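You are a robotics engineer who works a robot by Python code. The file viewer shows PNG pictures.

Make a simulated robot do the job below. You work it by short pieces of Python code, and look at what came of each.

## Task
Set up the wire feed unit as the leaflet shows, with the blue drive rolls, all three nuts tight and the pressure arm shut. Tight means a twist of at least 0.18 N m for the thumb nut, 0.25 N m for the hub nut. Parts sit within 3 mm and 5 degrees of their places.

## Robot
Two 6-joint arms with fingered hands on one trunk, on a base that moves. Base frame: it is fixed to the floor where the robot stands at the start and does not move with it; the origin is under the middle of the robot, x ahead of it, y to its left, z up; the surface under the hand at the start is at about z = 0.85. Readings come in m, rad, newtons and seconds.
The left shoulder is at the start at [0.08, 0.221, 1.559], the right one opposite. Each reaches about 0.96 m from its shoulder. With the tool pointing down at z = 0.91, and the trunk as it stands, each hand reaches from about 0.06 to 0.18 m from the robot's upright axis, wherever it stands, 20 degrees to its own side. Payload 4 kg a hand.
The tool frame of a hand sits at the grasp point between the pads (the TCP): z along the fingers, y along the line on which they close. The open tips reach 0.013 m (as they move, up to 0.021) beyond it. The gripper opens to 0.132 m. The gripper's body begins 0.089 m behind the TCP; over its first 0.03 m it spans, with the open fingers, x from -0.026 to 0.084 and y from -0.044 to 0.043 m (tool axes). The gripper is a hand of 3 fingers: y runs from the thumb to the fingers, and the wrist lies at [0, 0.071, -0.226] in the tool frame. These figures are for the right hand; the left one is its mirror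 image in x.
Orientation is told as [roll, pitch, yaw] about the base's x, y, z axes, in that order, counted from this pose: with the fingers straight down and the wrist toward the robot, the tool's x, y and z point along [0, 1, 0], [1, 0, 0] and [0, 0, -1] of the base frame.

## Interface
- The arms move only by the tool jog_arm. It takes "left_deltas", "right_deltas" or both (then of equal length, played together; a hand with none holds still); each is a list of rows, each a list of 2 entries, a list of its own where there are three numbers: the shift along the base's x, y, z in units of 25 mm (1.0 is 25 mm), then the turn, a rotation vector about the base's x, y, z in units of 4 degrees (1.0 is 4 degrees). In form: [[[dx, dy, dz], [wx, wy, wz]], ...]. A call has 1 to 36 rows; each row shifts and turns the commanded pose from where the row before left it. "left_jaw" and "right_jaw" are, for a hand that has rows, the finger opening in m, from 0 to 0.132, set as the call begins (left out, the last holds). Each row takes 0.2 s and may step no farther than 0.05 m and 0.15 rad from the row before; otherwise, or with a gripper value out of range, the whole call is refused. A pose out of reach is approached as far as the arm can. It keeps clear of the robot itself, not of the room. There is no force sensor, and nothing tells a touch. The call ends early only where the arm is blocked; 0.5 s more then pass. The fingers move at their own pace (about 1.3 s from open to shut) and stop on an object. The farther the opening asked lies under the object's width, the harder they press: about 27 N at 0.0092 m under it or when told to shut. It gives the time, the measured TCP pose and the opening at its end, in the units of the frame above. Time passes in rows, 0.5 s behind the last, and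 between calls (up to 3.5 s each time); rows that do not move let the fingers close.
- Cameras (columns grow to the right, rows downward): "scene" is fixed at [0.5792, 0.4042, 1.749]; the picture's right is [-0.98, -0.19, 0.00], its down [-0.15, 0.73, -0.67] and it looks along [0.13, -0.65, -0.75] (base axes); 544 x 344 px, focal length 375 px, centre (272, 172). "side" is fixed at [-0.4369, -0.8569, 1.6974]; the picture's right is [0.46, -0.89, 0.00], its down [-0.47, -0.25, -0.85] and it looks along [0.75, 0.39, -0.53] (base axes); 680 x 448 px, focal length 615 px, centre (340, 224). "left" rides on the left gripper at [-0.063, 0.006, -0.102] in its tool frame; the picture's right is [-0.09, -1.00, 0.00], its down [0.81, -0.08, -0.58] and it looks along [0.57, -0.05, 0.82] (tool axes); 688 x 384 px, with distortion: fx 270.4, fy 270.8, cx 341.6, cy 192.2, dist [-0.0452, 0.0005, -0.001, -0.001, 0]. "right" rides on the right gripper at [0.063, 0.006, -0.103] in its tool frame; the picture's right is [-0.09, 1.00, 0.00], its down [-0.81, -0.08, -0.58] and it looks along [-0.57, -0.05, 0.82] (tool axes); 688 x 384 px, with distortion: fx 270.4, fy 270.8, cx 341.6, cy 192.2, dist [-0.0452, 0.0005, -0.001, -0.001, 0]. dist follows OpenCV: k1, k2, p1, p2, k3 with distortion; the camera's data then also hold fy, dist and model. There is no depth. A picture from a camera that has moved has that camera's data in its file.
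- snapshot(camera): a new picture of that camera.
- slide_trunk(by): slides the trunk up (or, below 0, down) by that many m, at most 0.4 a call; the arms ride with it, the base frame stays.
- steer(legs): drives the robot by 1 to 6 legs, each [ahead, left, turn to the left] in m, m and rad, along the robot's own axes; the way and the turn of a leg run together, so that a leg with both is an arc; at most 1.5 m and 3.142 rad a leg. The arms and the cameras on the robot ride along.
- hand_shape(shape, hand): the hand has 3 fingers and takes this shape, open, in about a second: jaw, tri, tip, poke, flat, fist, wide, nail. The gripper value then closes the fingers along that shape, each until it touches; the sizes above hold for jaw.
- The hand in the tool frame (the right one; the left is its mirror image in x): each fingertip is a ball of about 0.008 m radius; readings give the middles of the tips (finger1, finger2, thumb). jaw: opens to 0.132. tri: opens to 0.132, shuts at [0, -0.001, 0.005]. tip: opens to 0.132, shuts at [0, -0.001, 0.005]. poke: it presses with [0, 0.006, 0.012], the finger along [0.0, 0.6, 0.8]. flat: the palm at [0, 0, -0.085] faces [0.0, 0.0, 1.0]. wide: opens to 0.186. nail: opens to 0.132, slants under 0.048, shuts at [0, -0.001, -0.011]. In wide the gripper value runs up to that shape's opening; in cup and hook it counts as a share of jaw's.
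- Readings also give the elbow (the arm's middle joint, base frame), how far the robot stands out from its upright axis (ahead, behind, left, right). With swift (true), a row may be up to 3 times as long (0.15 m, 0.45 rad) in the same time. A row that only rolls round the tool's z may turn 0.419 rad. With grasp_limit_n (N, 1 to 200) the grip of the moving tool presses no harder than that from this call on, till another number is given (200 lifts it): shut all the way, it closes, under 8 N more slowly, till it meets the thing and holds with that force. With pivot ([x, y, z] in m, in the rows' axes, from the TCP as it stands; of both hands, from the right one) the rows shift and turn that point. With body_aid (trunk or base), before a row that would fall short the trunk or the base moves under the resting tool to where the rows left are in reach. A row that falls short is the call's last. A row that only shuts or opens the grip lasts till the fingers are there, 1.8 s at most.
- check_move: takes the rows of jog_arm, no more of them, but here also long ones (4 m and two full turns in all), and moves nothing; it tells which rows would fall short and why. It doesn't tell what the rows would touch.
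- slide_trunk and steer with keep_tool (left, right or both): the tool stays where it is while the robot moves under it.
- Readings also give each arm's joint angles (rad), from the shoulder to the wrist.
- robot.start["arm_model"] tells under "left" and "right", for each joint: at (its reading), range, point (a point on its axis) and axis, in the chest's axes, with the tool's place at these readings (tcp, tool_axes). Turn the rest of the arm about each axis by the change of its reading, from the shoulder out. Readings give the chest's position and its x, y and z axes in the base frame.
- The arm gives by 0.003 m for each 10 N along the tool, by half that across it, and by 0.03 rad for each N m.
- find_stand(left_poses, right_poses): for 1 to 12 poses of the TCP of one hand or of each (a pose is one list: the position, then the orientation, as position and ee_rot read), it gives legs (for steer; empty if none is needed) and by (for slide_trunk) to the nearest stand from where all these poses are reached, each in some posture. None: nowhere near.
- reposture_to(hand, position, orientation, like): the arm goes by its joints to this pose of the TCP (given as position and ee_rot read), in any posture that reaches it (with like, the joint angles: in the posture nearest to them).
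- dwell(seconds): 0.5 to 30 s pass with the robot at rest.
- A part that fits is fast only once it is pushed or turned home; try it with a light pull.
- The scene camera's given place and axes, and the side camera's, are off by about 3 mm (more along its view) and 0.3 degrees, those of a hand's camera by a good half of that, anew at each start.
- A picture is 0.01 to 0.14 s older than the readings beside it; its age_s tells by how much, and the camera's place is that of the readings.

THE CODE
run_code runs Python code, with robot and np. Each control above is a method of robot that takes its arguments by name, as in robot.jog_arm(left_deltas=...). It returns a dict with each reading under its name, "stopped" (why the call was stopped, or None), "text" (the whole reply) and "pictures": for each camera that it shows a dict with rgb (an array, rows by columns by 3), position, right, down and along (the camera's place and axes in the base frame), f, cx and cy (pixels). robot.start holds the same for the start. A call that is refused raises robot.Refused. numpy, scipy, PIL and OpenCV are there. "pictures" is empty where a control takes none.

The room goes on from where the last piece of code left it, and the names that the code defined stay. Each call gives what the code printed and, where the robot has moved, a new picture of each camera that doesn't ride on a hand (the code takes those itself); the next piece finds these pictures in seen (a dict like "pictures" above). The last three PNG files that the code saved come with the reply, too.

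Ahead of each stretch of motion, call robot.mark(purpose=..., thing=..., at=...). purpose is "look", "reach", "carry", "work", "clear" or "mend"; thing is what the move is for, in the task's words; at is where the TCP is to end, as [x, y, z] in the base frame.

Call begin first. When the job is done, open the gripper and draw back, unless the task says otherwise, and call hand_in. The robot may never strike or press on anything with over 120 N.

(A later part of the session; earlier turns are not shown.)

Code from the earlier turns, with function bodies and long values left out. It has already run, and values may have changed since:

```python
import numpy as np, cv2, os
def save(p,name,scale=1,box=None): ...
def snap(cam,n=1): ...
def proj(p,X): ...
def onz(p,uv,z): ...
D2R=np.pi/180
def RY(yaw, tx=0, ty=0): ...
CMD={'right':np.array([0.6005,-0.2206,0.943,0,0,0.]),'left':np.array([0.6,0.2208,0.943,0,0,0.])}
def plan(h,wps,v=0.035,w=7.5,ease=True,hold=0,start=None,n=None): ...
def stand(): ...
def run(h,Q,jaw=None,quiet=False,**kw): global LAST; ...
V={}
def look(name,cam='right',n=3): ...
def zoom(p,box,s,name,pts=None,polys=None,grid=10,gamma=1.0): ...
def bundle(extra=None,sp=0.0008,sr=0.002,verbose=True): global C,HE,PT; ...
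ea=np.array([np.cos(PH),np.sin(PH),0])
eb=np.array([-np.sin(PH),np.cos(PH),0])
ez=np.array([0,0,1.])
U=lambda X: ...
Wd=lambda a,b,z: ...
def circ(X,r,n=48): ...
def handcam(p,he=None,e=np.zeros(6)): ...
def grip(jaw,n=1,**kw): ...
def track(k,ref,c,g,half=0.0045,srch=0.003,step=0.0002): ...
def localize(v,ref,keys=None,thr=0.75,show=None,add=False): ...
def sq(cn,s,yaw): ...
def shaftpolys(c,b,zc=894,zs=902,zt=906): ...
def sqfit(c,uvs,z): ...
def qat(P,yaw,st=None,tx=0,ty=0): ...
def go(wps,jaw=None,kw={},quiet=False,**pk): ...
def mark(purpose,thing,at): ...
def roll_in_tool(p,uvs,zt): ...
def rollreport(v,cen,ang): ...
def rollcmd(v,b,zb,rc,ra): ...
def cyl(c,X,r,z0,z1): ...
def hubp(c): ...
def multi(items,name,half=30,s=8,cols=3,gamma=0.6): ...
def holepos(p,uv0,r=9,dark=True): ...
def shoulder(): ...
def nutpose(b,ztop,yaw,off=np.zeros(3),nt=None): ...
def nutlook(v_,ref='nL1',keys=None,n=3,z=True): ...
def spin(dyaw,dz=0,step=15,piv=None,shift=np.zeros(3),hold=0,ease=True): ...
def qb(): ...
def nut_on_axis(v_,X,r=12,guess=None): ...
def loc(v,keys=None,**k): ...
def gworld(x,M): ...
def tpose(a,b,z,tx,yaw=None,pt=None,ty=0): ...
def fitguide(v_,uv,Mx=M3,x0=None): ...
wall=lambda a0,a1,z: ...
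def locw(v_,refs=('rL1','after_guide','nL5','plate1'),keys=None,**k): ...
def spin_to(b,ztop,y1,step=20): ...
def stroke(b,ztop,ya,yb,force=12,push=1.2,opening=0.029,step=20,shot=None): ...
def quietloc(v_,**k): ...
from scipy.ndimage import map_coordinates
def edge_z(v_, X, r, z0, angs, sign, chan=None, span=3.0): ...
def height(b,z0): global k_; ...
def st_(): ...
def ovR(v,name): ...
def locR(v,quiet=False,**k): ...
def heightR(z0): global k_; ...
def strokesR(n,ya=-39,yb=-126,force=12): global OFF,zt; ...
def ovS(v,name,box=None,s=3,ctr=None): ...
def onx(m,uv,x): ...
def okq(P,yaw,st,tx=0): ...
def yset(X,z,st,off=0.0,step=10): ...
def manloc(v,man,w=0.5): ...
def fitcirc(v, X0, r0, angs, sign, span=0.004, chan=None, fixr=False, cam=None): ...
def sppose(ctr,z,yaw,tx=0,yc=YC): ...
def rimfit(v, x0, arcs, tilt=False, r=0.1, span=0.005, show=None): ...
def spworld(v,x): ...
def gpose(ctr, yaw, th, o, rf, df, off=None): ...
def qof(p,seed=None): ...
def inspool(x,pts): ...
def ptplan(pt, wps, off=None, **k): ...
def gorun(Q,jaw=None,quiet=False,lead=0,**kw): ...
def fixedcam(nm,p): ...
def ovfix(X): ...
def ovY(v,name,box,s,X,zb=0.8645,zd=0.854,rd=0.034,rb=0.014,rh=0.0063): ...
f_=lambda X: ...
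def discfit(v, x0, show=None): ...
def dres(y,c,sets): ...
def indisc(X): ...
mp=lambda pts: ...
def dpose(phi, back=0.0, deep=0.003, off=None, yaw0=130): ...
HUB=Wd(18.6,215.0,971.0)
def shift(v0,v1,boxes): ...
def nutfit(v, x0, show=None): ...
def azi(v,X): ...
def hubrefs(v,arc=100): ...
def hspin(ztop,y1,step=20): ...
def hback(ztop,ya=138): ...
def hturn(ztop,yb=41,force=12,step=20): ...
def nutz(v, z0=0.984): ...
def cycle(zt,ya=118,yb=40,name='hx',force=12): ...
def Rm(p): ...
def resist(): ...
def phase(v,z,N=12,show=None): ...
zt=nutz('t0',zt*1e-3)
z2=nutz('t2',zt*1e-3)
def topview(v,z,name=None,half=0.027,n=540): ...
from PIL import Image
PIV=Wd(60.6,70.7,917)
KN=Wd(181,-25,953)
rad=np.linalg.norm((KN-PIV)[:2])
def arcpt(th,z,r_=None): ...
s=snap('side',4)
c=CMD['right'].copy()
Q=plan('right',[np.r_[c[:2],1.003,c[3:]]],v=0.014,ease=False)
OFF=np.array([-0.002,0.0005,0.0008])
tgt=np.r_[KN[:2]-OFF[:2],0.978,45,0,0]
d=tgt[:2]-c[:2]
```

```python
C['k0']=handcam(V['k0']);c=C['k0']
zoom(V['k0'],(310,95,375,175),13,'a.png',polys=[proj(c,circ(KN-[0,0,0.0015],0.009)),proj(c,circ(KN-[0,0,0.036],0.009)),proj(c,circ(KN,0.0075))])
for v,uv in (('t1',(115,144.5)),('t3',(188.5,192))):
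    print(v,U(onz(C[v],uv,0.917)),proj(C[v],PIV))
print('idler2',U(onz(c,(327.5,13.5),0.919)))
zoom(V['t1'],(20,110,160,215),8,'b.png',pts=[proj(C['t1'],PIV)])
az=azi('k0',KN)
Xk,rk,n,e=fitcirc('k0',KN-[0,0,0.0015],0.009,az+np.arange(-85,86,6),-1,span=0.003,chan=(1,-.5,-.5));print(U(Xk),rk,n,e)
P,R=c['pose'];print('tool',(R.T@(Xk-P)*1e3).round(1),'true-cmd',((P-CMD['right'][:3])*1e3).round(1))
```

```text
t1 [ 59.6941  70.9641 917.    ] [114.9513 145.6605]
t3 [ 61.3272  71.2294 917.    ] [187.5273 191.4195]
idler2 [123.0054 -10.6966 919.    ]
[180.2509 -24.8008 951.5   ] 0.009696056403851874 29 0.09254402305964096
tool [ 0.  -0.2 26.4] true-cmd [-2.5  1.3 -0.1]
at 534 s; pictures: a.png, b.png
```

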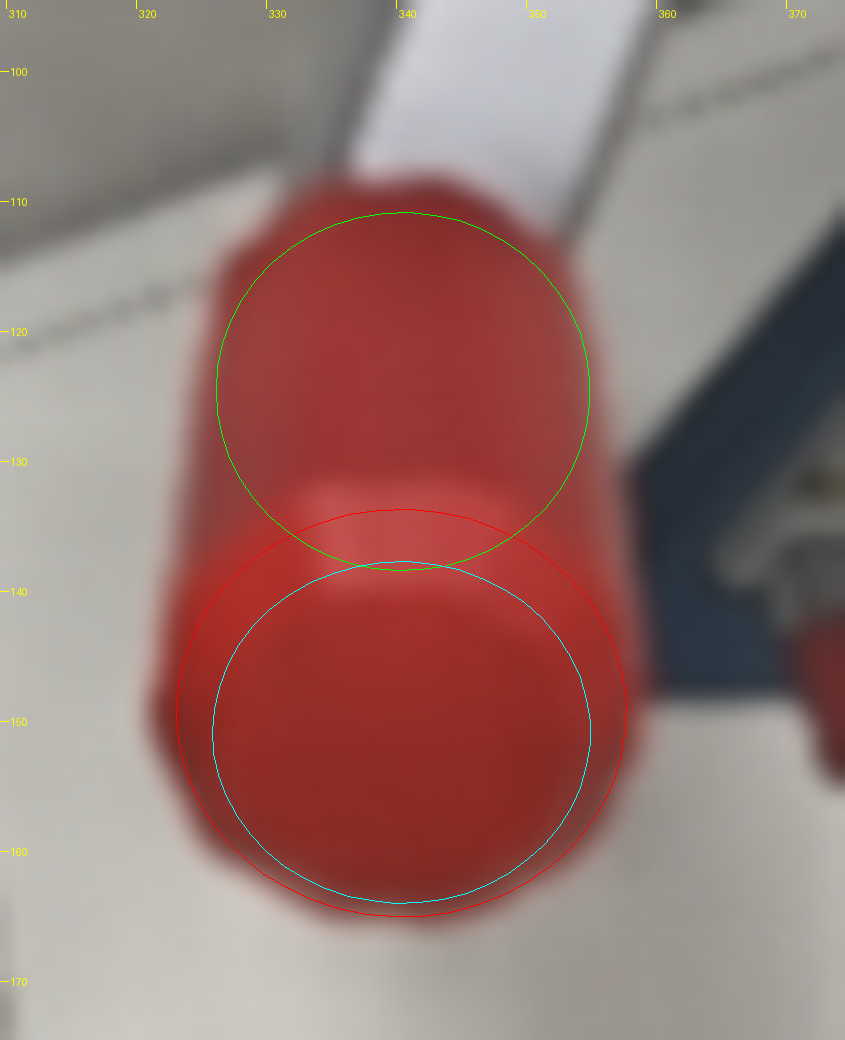

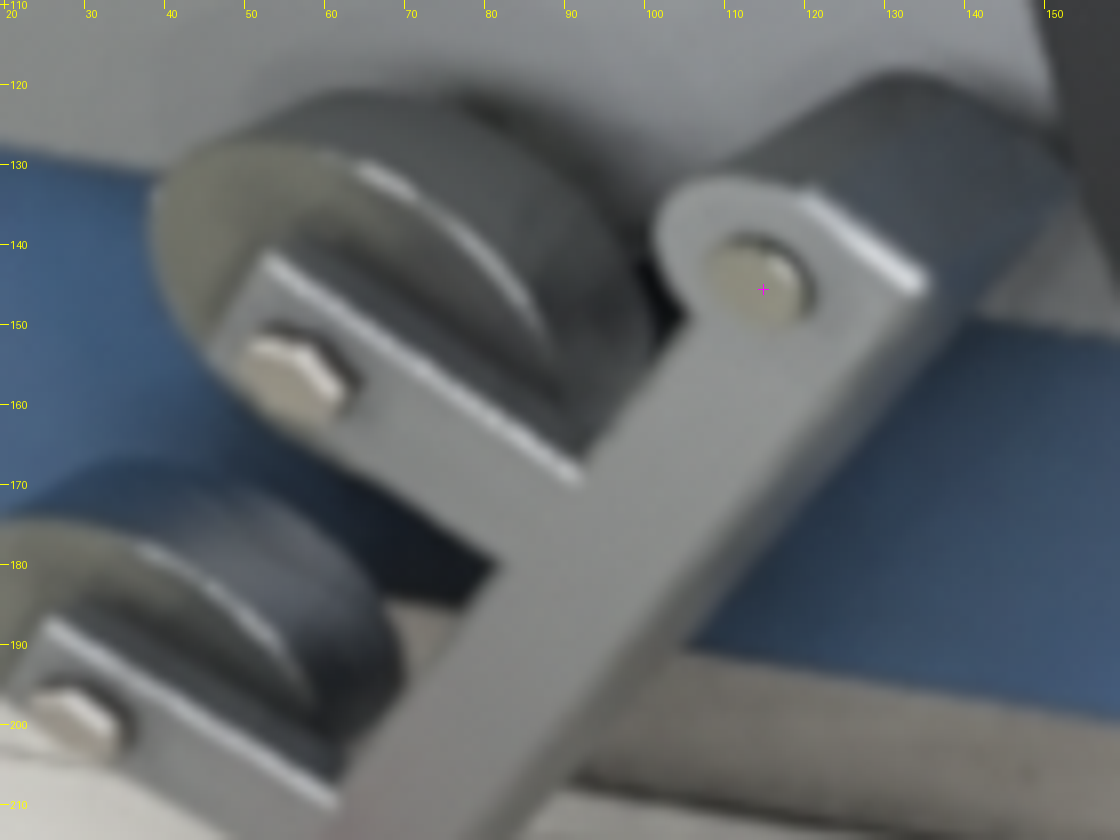

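```python
OFF=np.array([-0.0025,0.0012,0.0]);KT=np.array([0,0.0012,0.0])
PIV=Wd(60.3,70.9,917);u=U(Xk)-U(PIV);rad=np.hypot(u[0],u[1]);th0=np.degrees(np.arctan2(u[1],u[0]));print(rad,th0)
def kpose(th,z=943):
    y=45+th-th0;X=Wd(60.3+rad*np.cos(th*D2R),70.9+rad*np.sin(th*D2R),z);return np.r_[X-RY(y)@KT-OFF,y,0,0]
go([kpose(th0,960),kpose(th0)],v=0.014,quiet=True)
grip(0.0,grasp_limit_n=10)
look('k1',n=2)
mark('work','pressure arm',kpose(-88)[:3]+OFF)
s=np.r_[0,np.cumsum([0.4,0.8,1,1,1,1,1,1,0.8,0.4])];s/=s[-1]
Q=np.array([kpose(th0-42*t) for t in s]);gorun(Q)
look('k2',n=3);save(V['k1'],'a.png',2);save(V['k2'],'b.png',2)
sd=snap('side',4);zoom(sd,(340,240,480,350),9,'c.png')
```

```text
153.44987053573107 -38.58401825386732
t 536.8 stopped None | cmd [ 0.6187 -0.5948  0.943  45.      0.      0.    ] 
  err mm [-1.6 -1.4  1.4] deg [-0.28 -0.2   0.03] open 0.0101 chest [0.1929, 0.0019, 1.5828] 
  q [1.391, 0.321, 0.0, 1.159, -0.7, -1.414, -1.604] tips [[0.0126, 0.014, 0.0046], [-0.0125, 0.0119, 0.0052], [0.0003, -0.0146, 0.0041]]
t 539.2 stopped None | cmd [ 0.5084 -0.5938  0.943   3.      0.      0.    ] 
  err mm [-1.8 -1.3  1.6] deg [-0.16 -0.29 -0.08] open 0.0106 chest [0.1929, 0.0021, 1.5828] 
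  q [1.597, 0.295, 0.0, 1.194, -0.642, -1.758, -1.204] tips [[0.0122, 0.0154, 0.0044], [-0.0117, 0.0146, 0.0048], [0.0, -0.0132, 0.0044]]
at 539 s; pictures: scene, side, a.png, b.png, c.png
```

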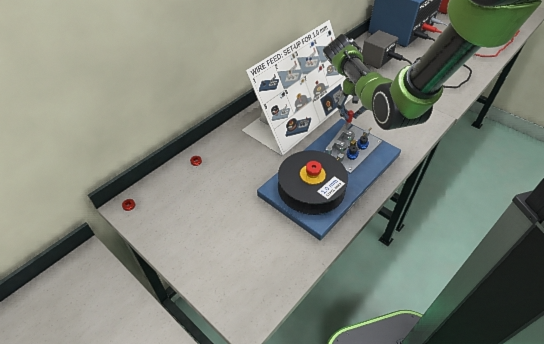

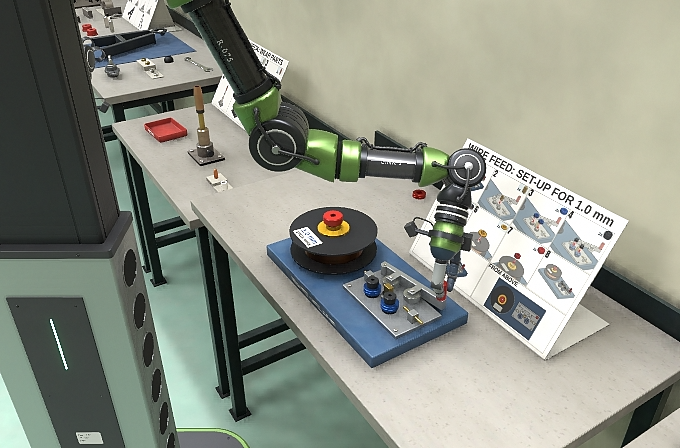

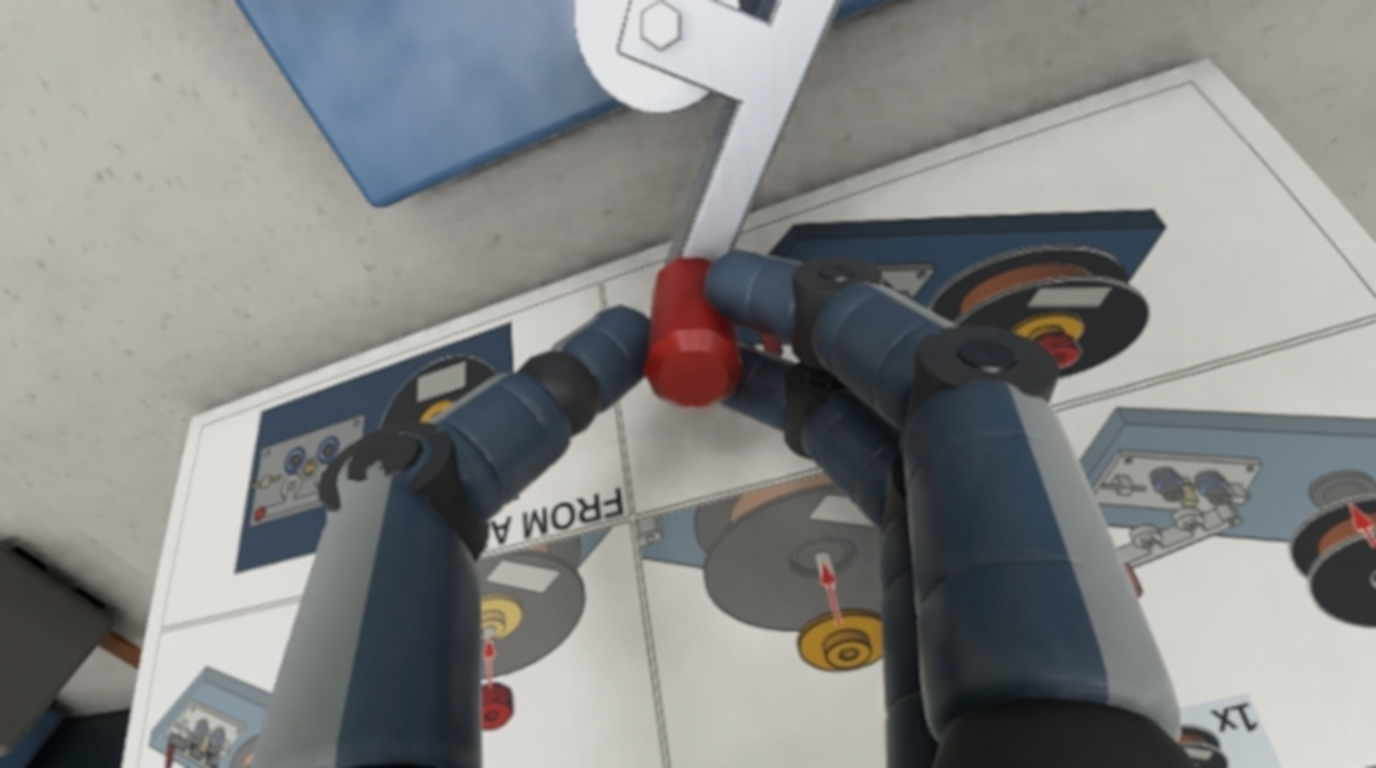

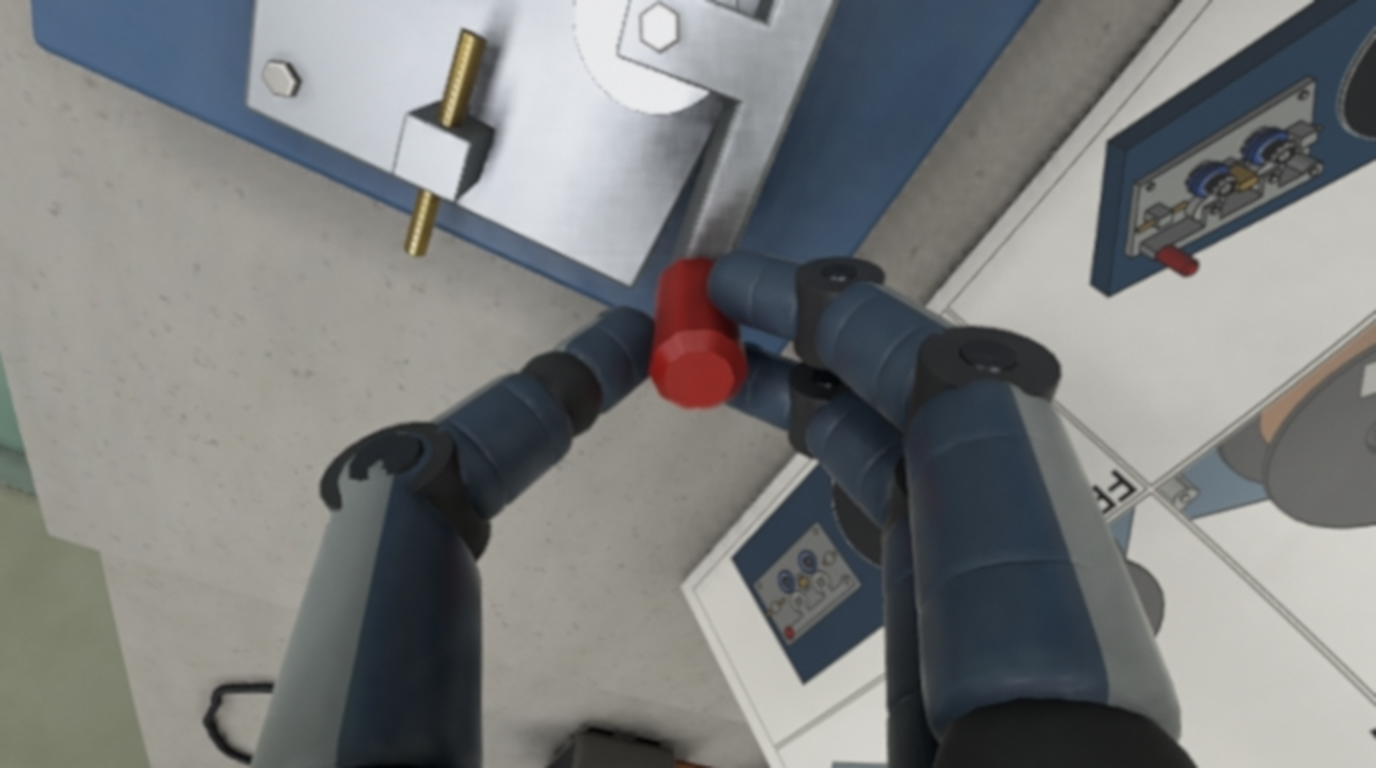

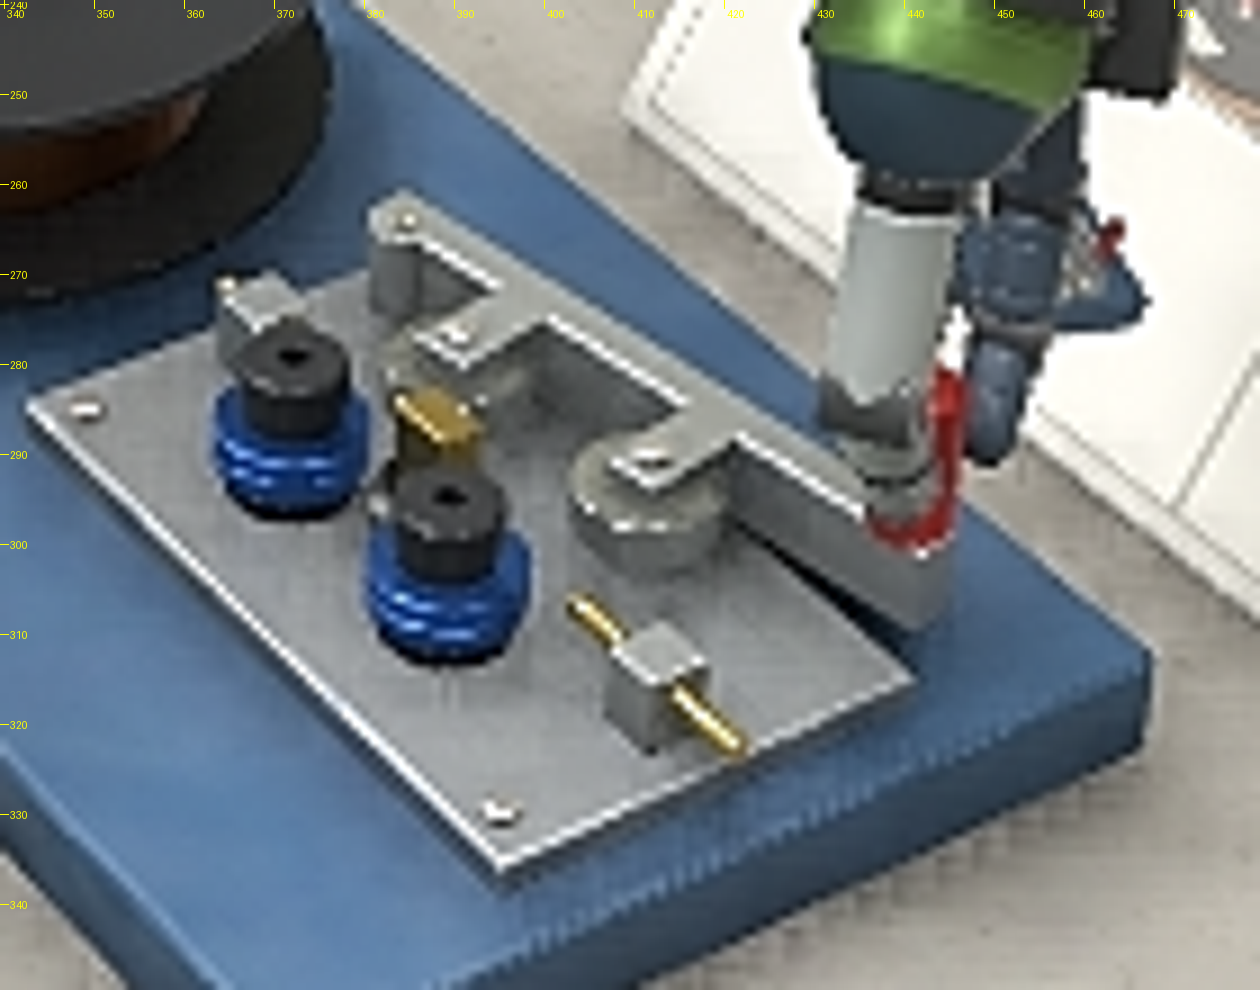

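```python
def armangle(v,show=None):
    c=C[v];g=np.asarray(V[v]['rgb']).astype(float)
    print(v,'idler pin',U(onz(c,(329.5,13.5),0.919)).round(1))
C['k2']=handcam(V['k2']);c=C['k2']
print([ (k,U(PT[k]).round(1)) for k in PT if abs(U(PT[k])[1]+80)<45 and abs(U(PT[k])[0])<120])
armangle('k2')
zoom(V['k2'],(110,0,440,160),4,'a.png',grid=20)
for nm,uv,z in (('plate BR',(316.5,142.5),.888),('plate FR',(123.5,51.5),.888),('bar outer 1',(418,1),.917),('bar outer 2',(368,120),.917),('bar inner',(369.5,50.5),.917),('bar inner 2',(345,127),.917),('tube in',(237,15),.902),('tube out',(208,127),.902)):
    print(nm,U(onz(c,uv,z)).round(1))
```

```text
[('boltR', array([-26. , -87.2, 891.5])), ('plFR', array([-35. , -98.5, 889.1])), ('corner3', array([ -98.8, -112.3,  879.2])), ('tubeOut', array([ 19. , -52.9, 903.6])), ('r_plBR', array([ 76.7, -98.1, 888.5])), ('r_baFR', array([ -96.1, -111.4,  878.5])), ('s_boltR', array([-25.7, -86.6, 891.5])), ('s_r_baFR', array([ -97.7, -111.5,  878.5]))]
k2 idler pin [ 54.6 -32.5 919. ]
plate BR [ 77.6 -99.1 888. ]
plate FR [-36.5 -98.7 888. ]
bar outer 1 [ 83.4 -12.2 917. ]
bar outer 2 [ 91.  -63.4 917. ]
bar inner [ 75.7 -36.7 917. ]
bar inner 2 [ 82.8 -71.8 917. ]
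tube in [ 17.6 -52.8 902. ]
tube out [  18.1 -112.3  902. ]
at 539 s; pictures: a.png
```

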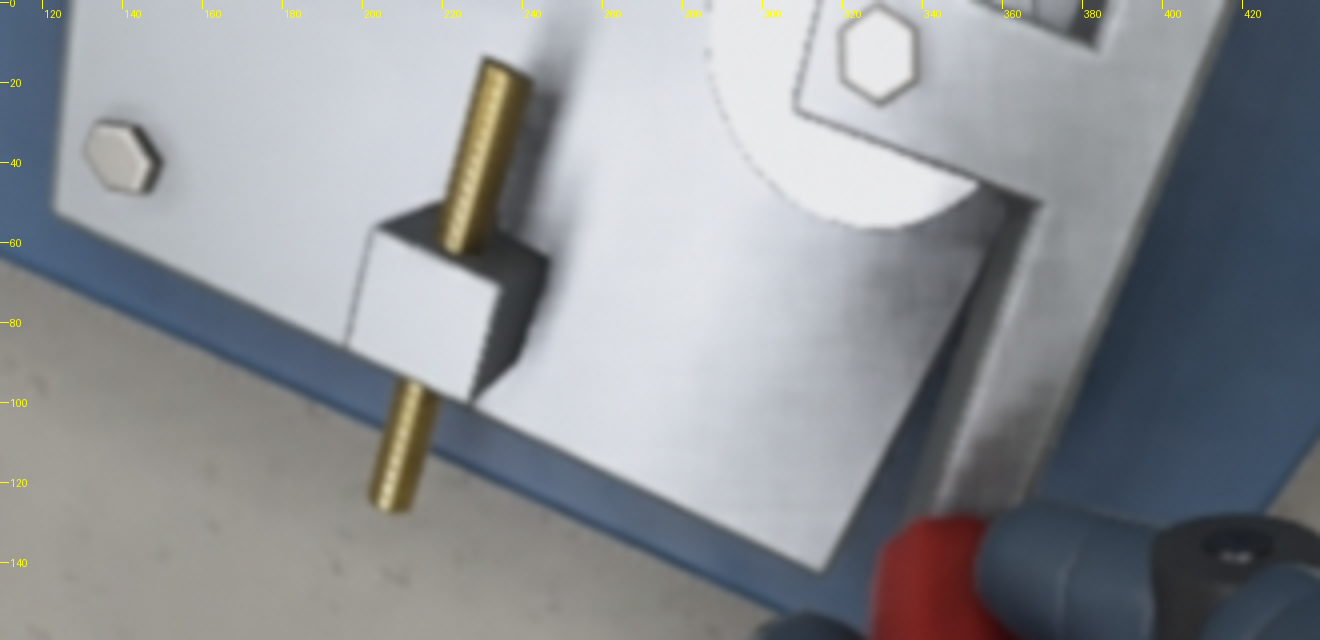

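```python
t1_=th0-42
s=np.r_[0,np.cumsum([0.7,1,1,1,0.8,0.6,0.4])];s/=s[-1]
Q=np.array([kpose(t1_+(-90.2-t1_)*t) for t in s]);gorun(Q)
look('k3',n=3);C['k3']=handcam(V['k3']);c=C['k3'];P,R=c['pose'];print('true-cmd U',(np.array([ea,eb,ez])@(P-CMD['right'][:3]-OFF)*1e3).round(1))
P,R=C['k2']['pose'];print('before',(np.array([ea,eb,ez])@(P-V['k2']['cmd'][:3]-OFF)*1e3).round(1))
zoom(V['k3'],(110,0,440,220),4,'a.png',grid=20)
sd=snap('side',4);zoom(sd,(340,240,480,350),9,'c.png')
```

```text
t 541.2 stopped None | cmd [ 0.4853 -0.5824  0.943  -6.616   0.      0.    ] 
  err mm [-0.9 -2.6  0.3] deg [-0.27  0.15  0.26] open 0.0101 chest [0.1933, 0.0021, 1.5828] 
  q [1.639, 0.267, 0.0, 1.234, -0.616, -1.838, -1.107] tips [[0.0121, 0.0147, 0.0042], [-0.0123, 0.0135, 0.005], [0.0, -0.0132, 0.0044]]
true-cmd U [ 3.1 -2.3  0.5]
before [ 1.7 -2.   0.8]
at 541 s; pictures: scene, side, a.png, c.png
```

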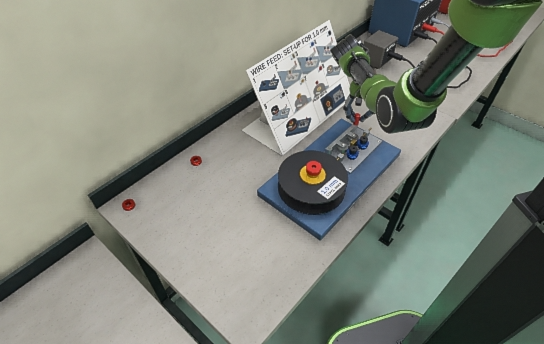

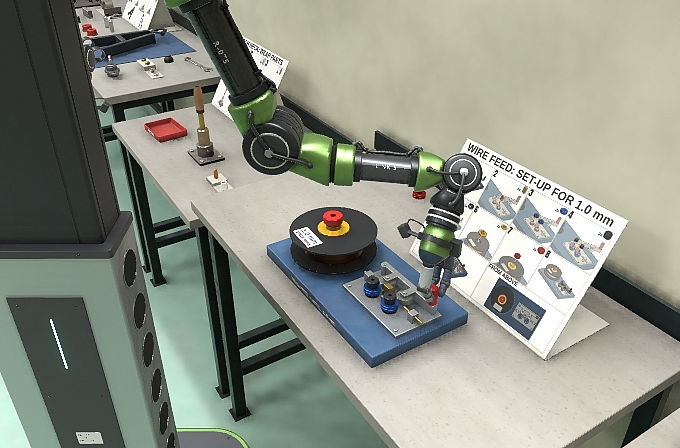

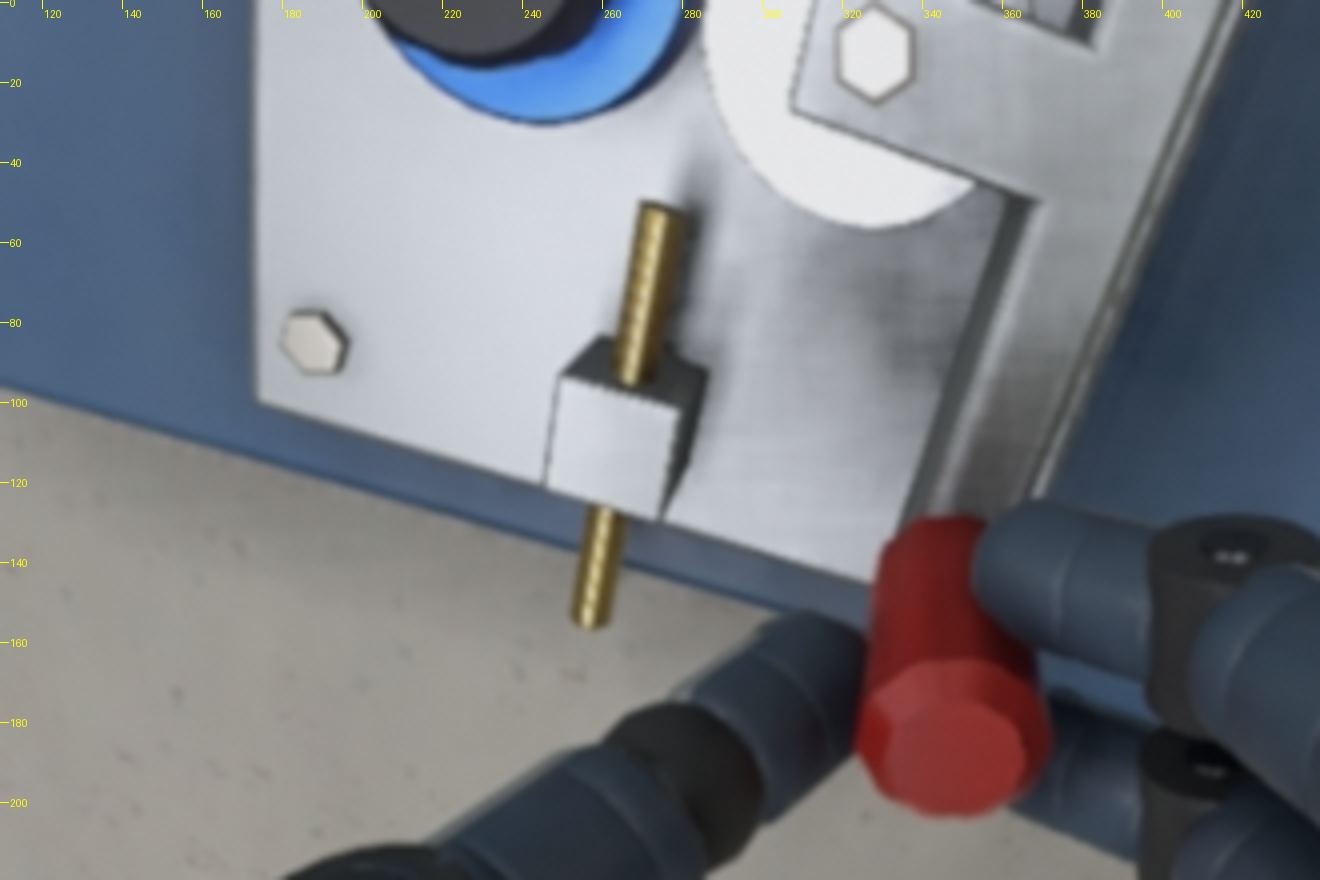

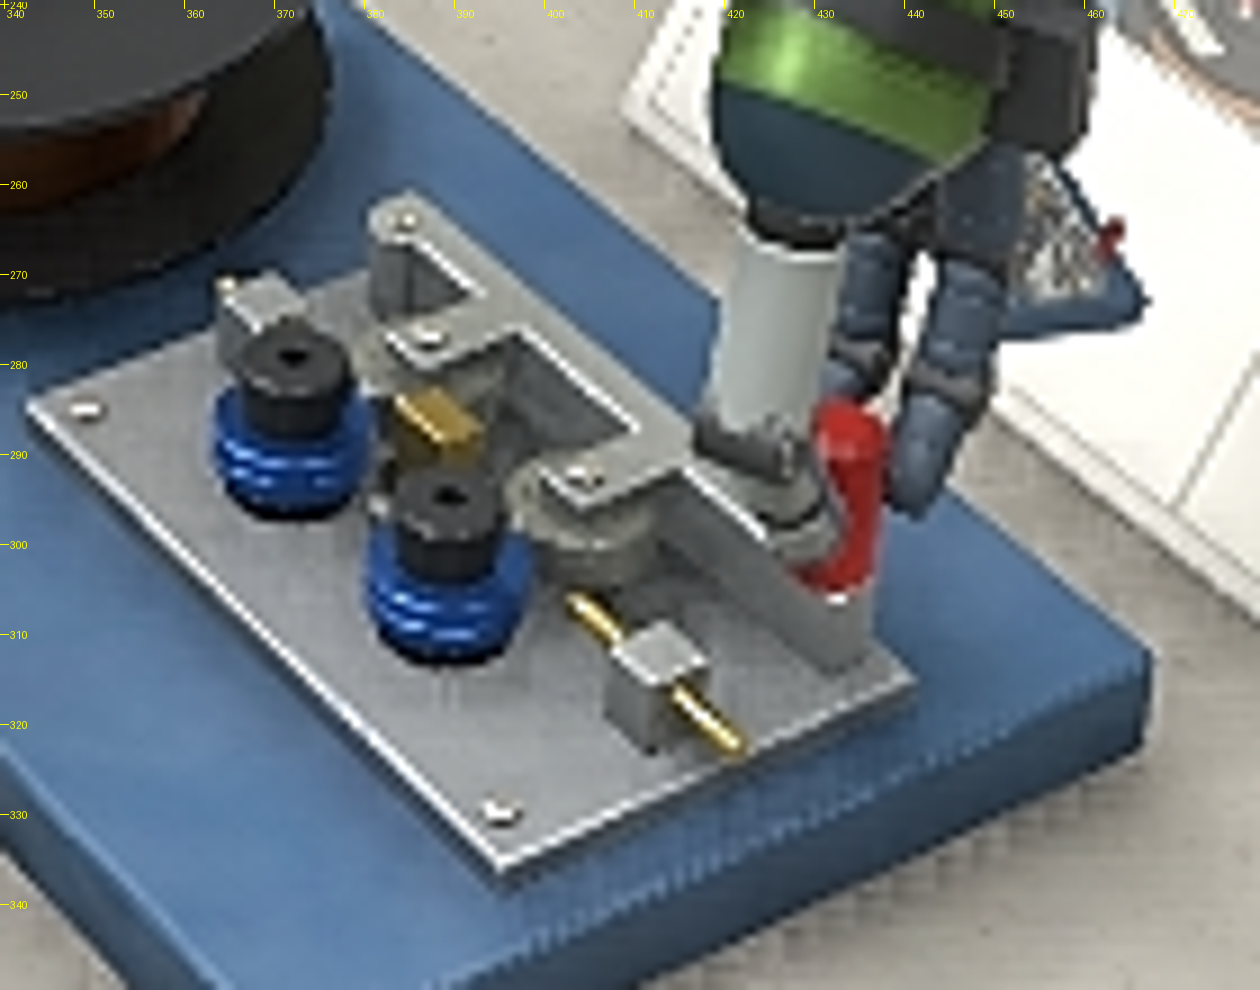

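```python
def lineedge(v,A,B,z,sign,span=0.002,n=25):
    c=C[v];g=np.asarray(V[v]['rgb']).astype(float).mean(2);A=Wd(*A,z);B=Wd(*B,z);d=(B-A)/np.linalg.norm(B-A);nn=np.array([-d[1],d[0],0]);rs=np.linspace(-span,span,81);o=[]
    for s in np.linspace(0,1,n):
        Y=A+s*(B-A)+np.outer(rs,nn);uv=proj(c,Y);dv=sign*np.gradient(map_coordinates(g,[uv[:,1],uv[:,0]],order=3));i=np.argmax(dv);w_=np.clip(dv-0.6*dv[i],0,None)*(abs(np.arange(81)-i)<15);o.append(U((Y*w_[:,None]).sum(0)/w_.sum())[:2])
    o=np.array(o);k=np.polyfit(o[:,1],o[:,0],1);return np.degrees(np.arctan(-k[0])),np.polyval(k,-40),np.std(o[:,0]-np.polyval(k,o[:,1]))
def kmeas(v):
    c=manloc(v,KM[v]) if v in KM else C[v]
    az=azi(v,Wd(38,-30,911))
    print(' pin',U(onz(c,PINUV[v],0.919)).round(1))
KM={'k3':{'r_plBR':None}};KM={}
c=C['k3']
for nm,uv,z in (('pin',(328.5,13.3),.919),('bolt',(187.5,85),.8915),('plate FR',(173.5,99.7),.888),('plate F',(173,2),.888),('bar outer 1',(415,1),.917),('bar outer 2',(366,120),.917),('tube in',(275,51),.902),('tube out',(257,156),.902)):
    print(nm,U(onz(c,uv,z)).round(1))
print(lineedge('k3',(-35.5,-50),(-35.5,-95),888,1,span=0.003))
zoom(V['k3'],(190,0,430,130),6,'a.png',grid=20,polys=[proj(c,circ(Wd(0,-30,908),0.0185)),proj(c,circ(Wd(0,-30,898),0.0185)),proj(c,circ(np.r_[onz(c,(328.5,13.3),0.919)[:2],0.909],0.0185)),proj(c,np.array([Wd(70,-10,917),Wd(70,-70,917)]))])
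```

```text
pin [ 38.6 -30.5 919. ]
bolt [-26.4 -87.3 891.5]
plate FR [-35.7 -99.9 888. ]
plate F [-35.9 -49.9 888. ]
bar outer 1 [ 69.4 -15.6 917. ]
bar outer 2 [ 68.8 -67.1 917. ]
tube in [ 18.4 -53.8 902. ]
tube out [  18.7 -112.8  902. ]
(np.float64(0.11849453869245012), np.float64(-35.59959778320162), np.float64(0.03947876794177557))
at 541 s; pictures: a.png
```

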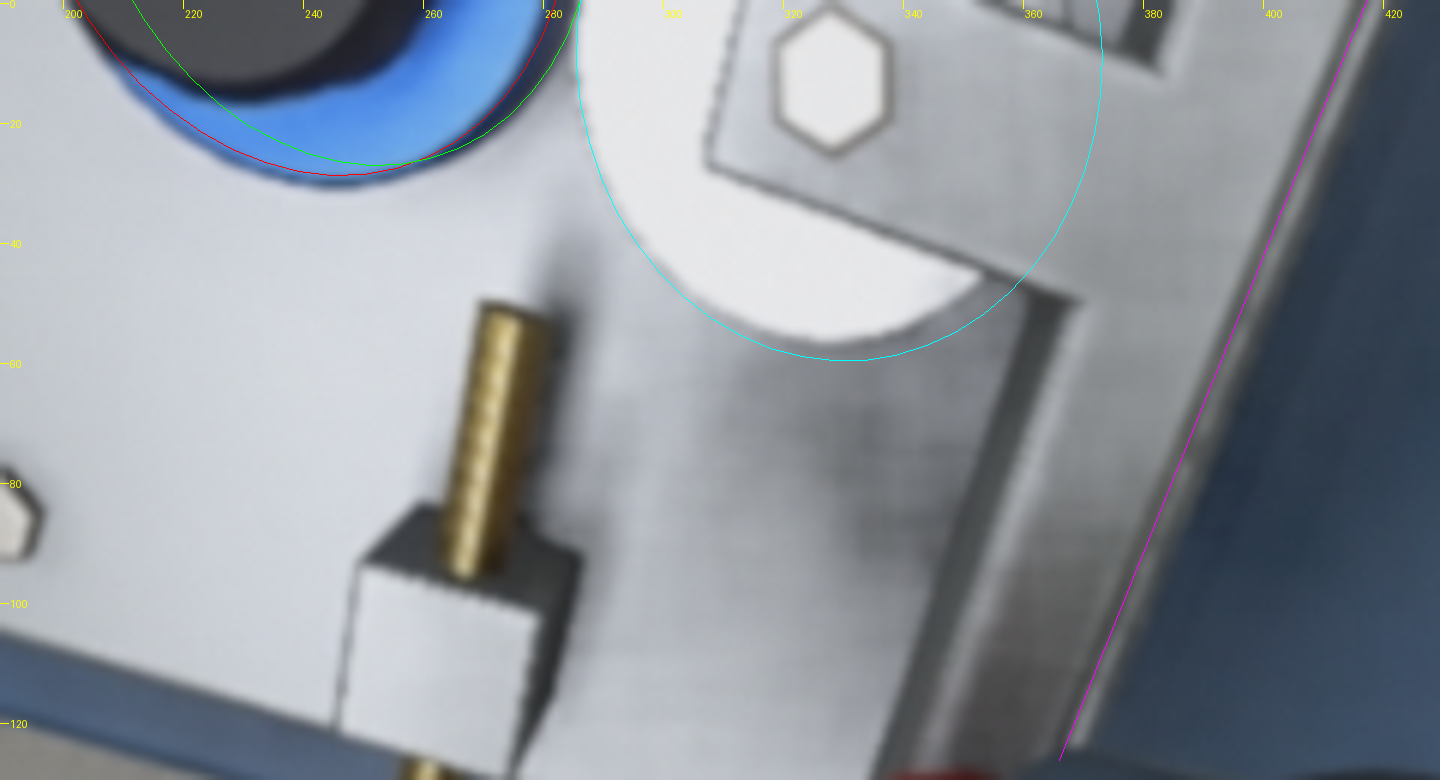

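```python
print('bar outer',lineedge('k3',(69.2,-17),(69.2,-64),917,-1,span=0.0012))
print('plate front',lineedge('k3',(-35.5,-50),(-35.5,-95),888,1,span=0.003))
print('plate back',lineedge('k3',(77.5,-12),(77.5,-60),888,-1,span=0.002))
print('k2 bar outer',lineedge('k2',(84,-17),(91,-63),917,-1,span=0.0015))
for z in (0.905,0.909,0.912):
    X,r_,n,e=fitcirc('k3',Wd(38.3,-30.3,z*1e3),0.0175,-30.5+np.arange(180,290,5),-1,span=0.002);print(z,U(X).round(1),round(r_*1e3,2),n,e)
X,r_,n,e=fitcirc('k3',Wd(0,-30.3,908),0.0185,-30.5+np.arange(235,355,5),-1,span=0.002,chan=(-1,0,1));print('roll',U(X).round(1),round(r_*1e3,2),n,e)
print(U(C['k3']['position']))
# the leaflet's view from above
zoom(V['k2'],(360,250,450,350),12,'a.png');zoom(V['k1'],(115,195,205,275),12,'b.png')
```

```text
bar outer (np.float64(-0.1615959897298952), np.float64(69.01207415570187), np.float64(0.03295582739228533))
plate front (np.float64(0.11849453869245012), np.float64(-35.59959778320162), np.float64(0.03947876794177557))
plate back (np.float64(-0.8656191656613802), np.float64(77.32876947534253), np.float64(0.7711166829984379))
k2 bar outer (np.float64(8.89993793106238), np.float64(86.74797225543425), np.float64(0.04322423504360512))
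0.905 [ 37.7 -30.  905. ] 18.51 20 0.05070139405251306
0.909 [ 37.9 -29.8 909. ] 18.01 20 0.060821524664718754
0.912 [ 38.  -29.7 912. ] 17.62 20 0.05959512420033661
roll [ -0.4 -30.7 908. ] 18.34 23 0.033579601757757066
[  42.3485  -25.8225 1044.433 ]
at 541 s; pictures: a.png, b.png
```

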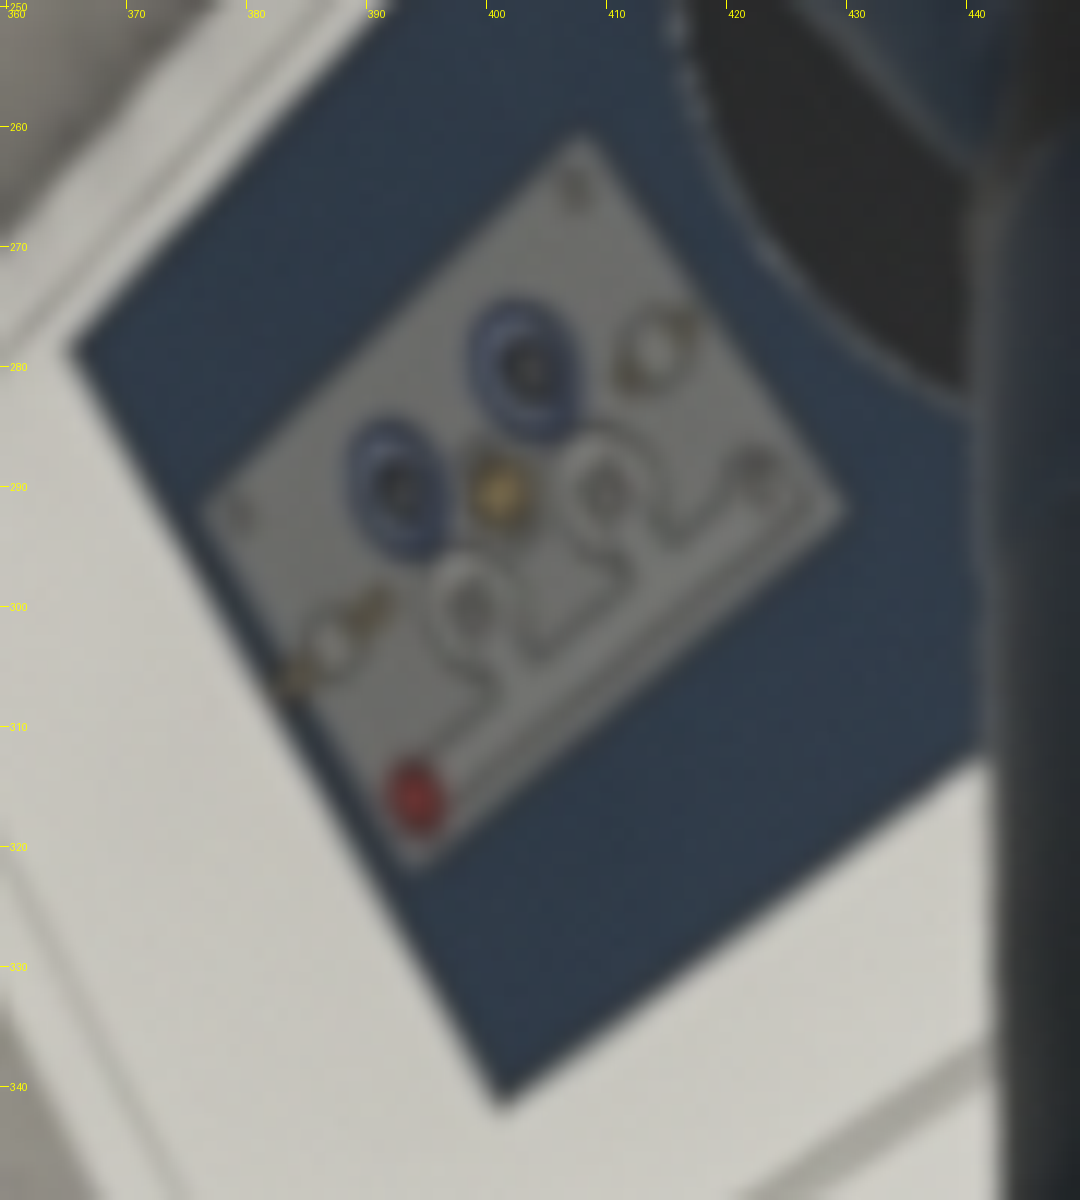

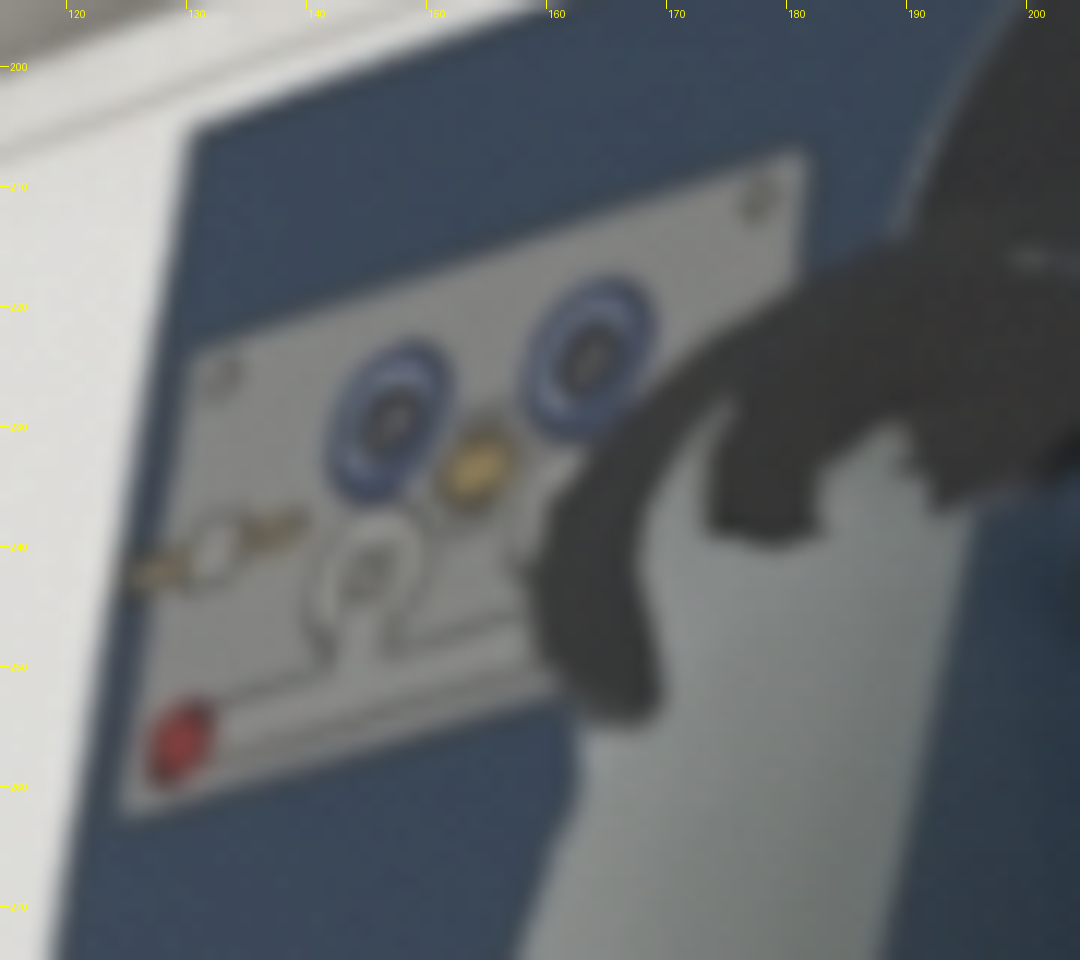

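```python
c=CMD['right'].copy()
fin=np.r_[Wd(-55,0,1075),35,0,0];print(yset(fin[:3],fin[2],stand(),step=5))
mark('clear','pressure arm',fin)
up=np.r_[c[:2]+0.002*ea[:2],0.985,c[3]+6,0,0]
Q=plan('right',[up],v=0.016,ease=False);gorun(Q,jaw=0.046,lead=1)
look('k4',n=3);C['k4']=handcam(V['k4'])
print('bar outer',lineedge('k4',(69.2,-20),(69.2,-60),917,-1,span=0.002));print('plate front',lineedge('k4',(-35.5,-50),(-35.5,-95),888,1,span=0.003))
save(V['k4'],'a.png',2)
```

```text
[[15, 95]]
t 543.5 stopped None | cmd [ 0.487  -0.5834  0.985  -0.616   0.      0.    ] 
  err mm [-1.9 -1.6  0. ] deg [-0.34  0.06  0.04] open 0.045 chest [0.1927, 0.0028, 1.5822] 
  q [1.63, 0.237, 0.0, 1.395, -0.663, -1.887, -1.267] tips [[0.0115, 0.0321, 0.0053], [-0.0113, 0.0313, 0.005], [0.0006, -0.0317, 0.004]]
bar outer (np.float64(1.3804139567700346), np.float64(69.03000156209688), np.float64(0.5466383799540224))
code202:4: RuntimeWarning: invalid value encountered in divide
  Y=A+s*(B-A)+np.outer(rs,nn);uv=proj(c,Y);dv=sign*np.gradient(map_coordinates(g,[uv[:,1],uv[:,0]],order=3));i=np.argmax(dv);w_=np.clip(dv-0.6*dv[i],0,None)*(abs(np.arange(81)-i)<15);o.append(U((Y*w_[:,None]).sum(0)/w_.sum())[:2])
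Traceback (most recent call last):
  File "code204", line 7, in <module>
    print('bar outer',lineedge('k4',(69.2,-20),(69.2,-60),917,-1,span=0.002));print('plate front',lineedge('k4',(-35.5,-50),(-35.5,-95),888,1,span=0.003))
                                                                                                  ~~~~~~~~^^^^^^^^^^^^^^^^^^^^^^^^^^^^^^^^^^^^^^^^^^^^^^^
  File "code202", line 5, in lineedge
    o=np.array(o);k=np.polyfit(o[:,1],o[:,0],1);return np.degrees(np.arctan(-k[0])),np.polyval(k,-40),np.std(o[:,0]-np.polyval(k,o[:,1]))
                    ~~~~~~~~~~^^^^^^^^^^^^^^^^^
numpy.linalg.LinAlgError: SVD did not converge in Linear Least Squares
at 543 s; pictures: scene, side
```

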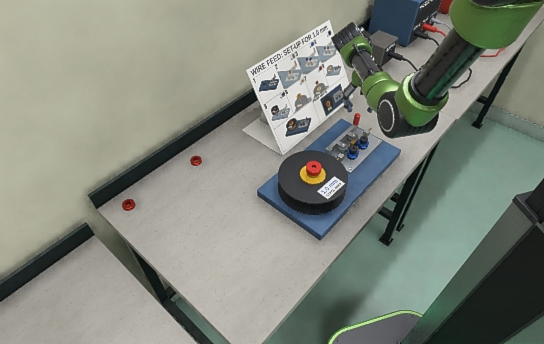

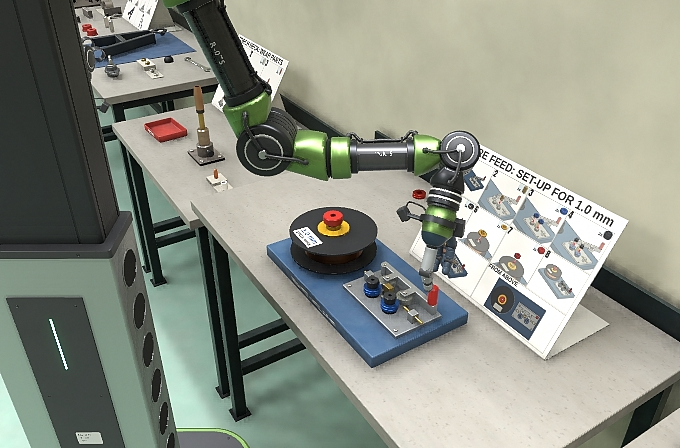

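```python
c=C['k4']
zoom(V['k4'],(170,0,440,190),5,'a.png',grid=20,polys=[proj(c,np.array([Wd(69,-10,917),Wd(69,-70,917)])),proj(c,circ(Wd(37.9,-29.8,909),0.018)),proj(c,circ(Wd(-0.4,-30.7,908),0.0184))])
```

```text
at 543 s; pictures: a.png
```

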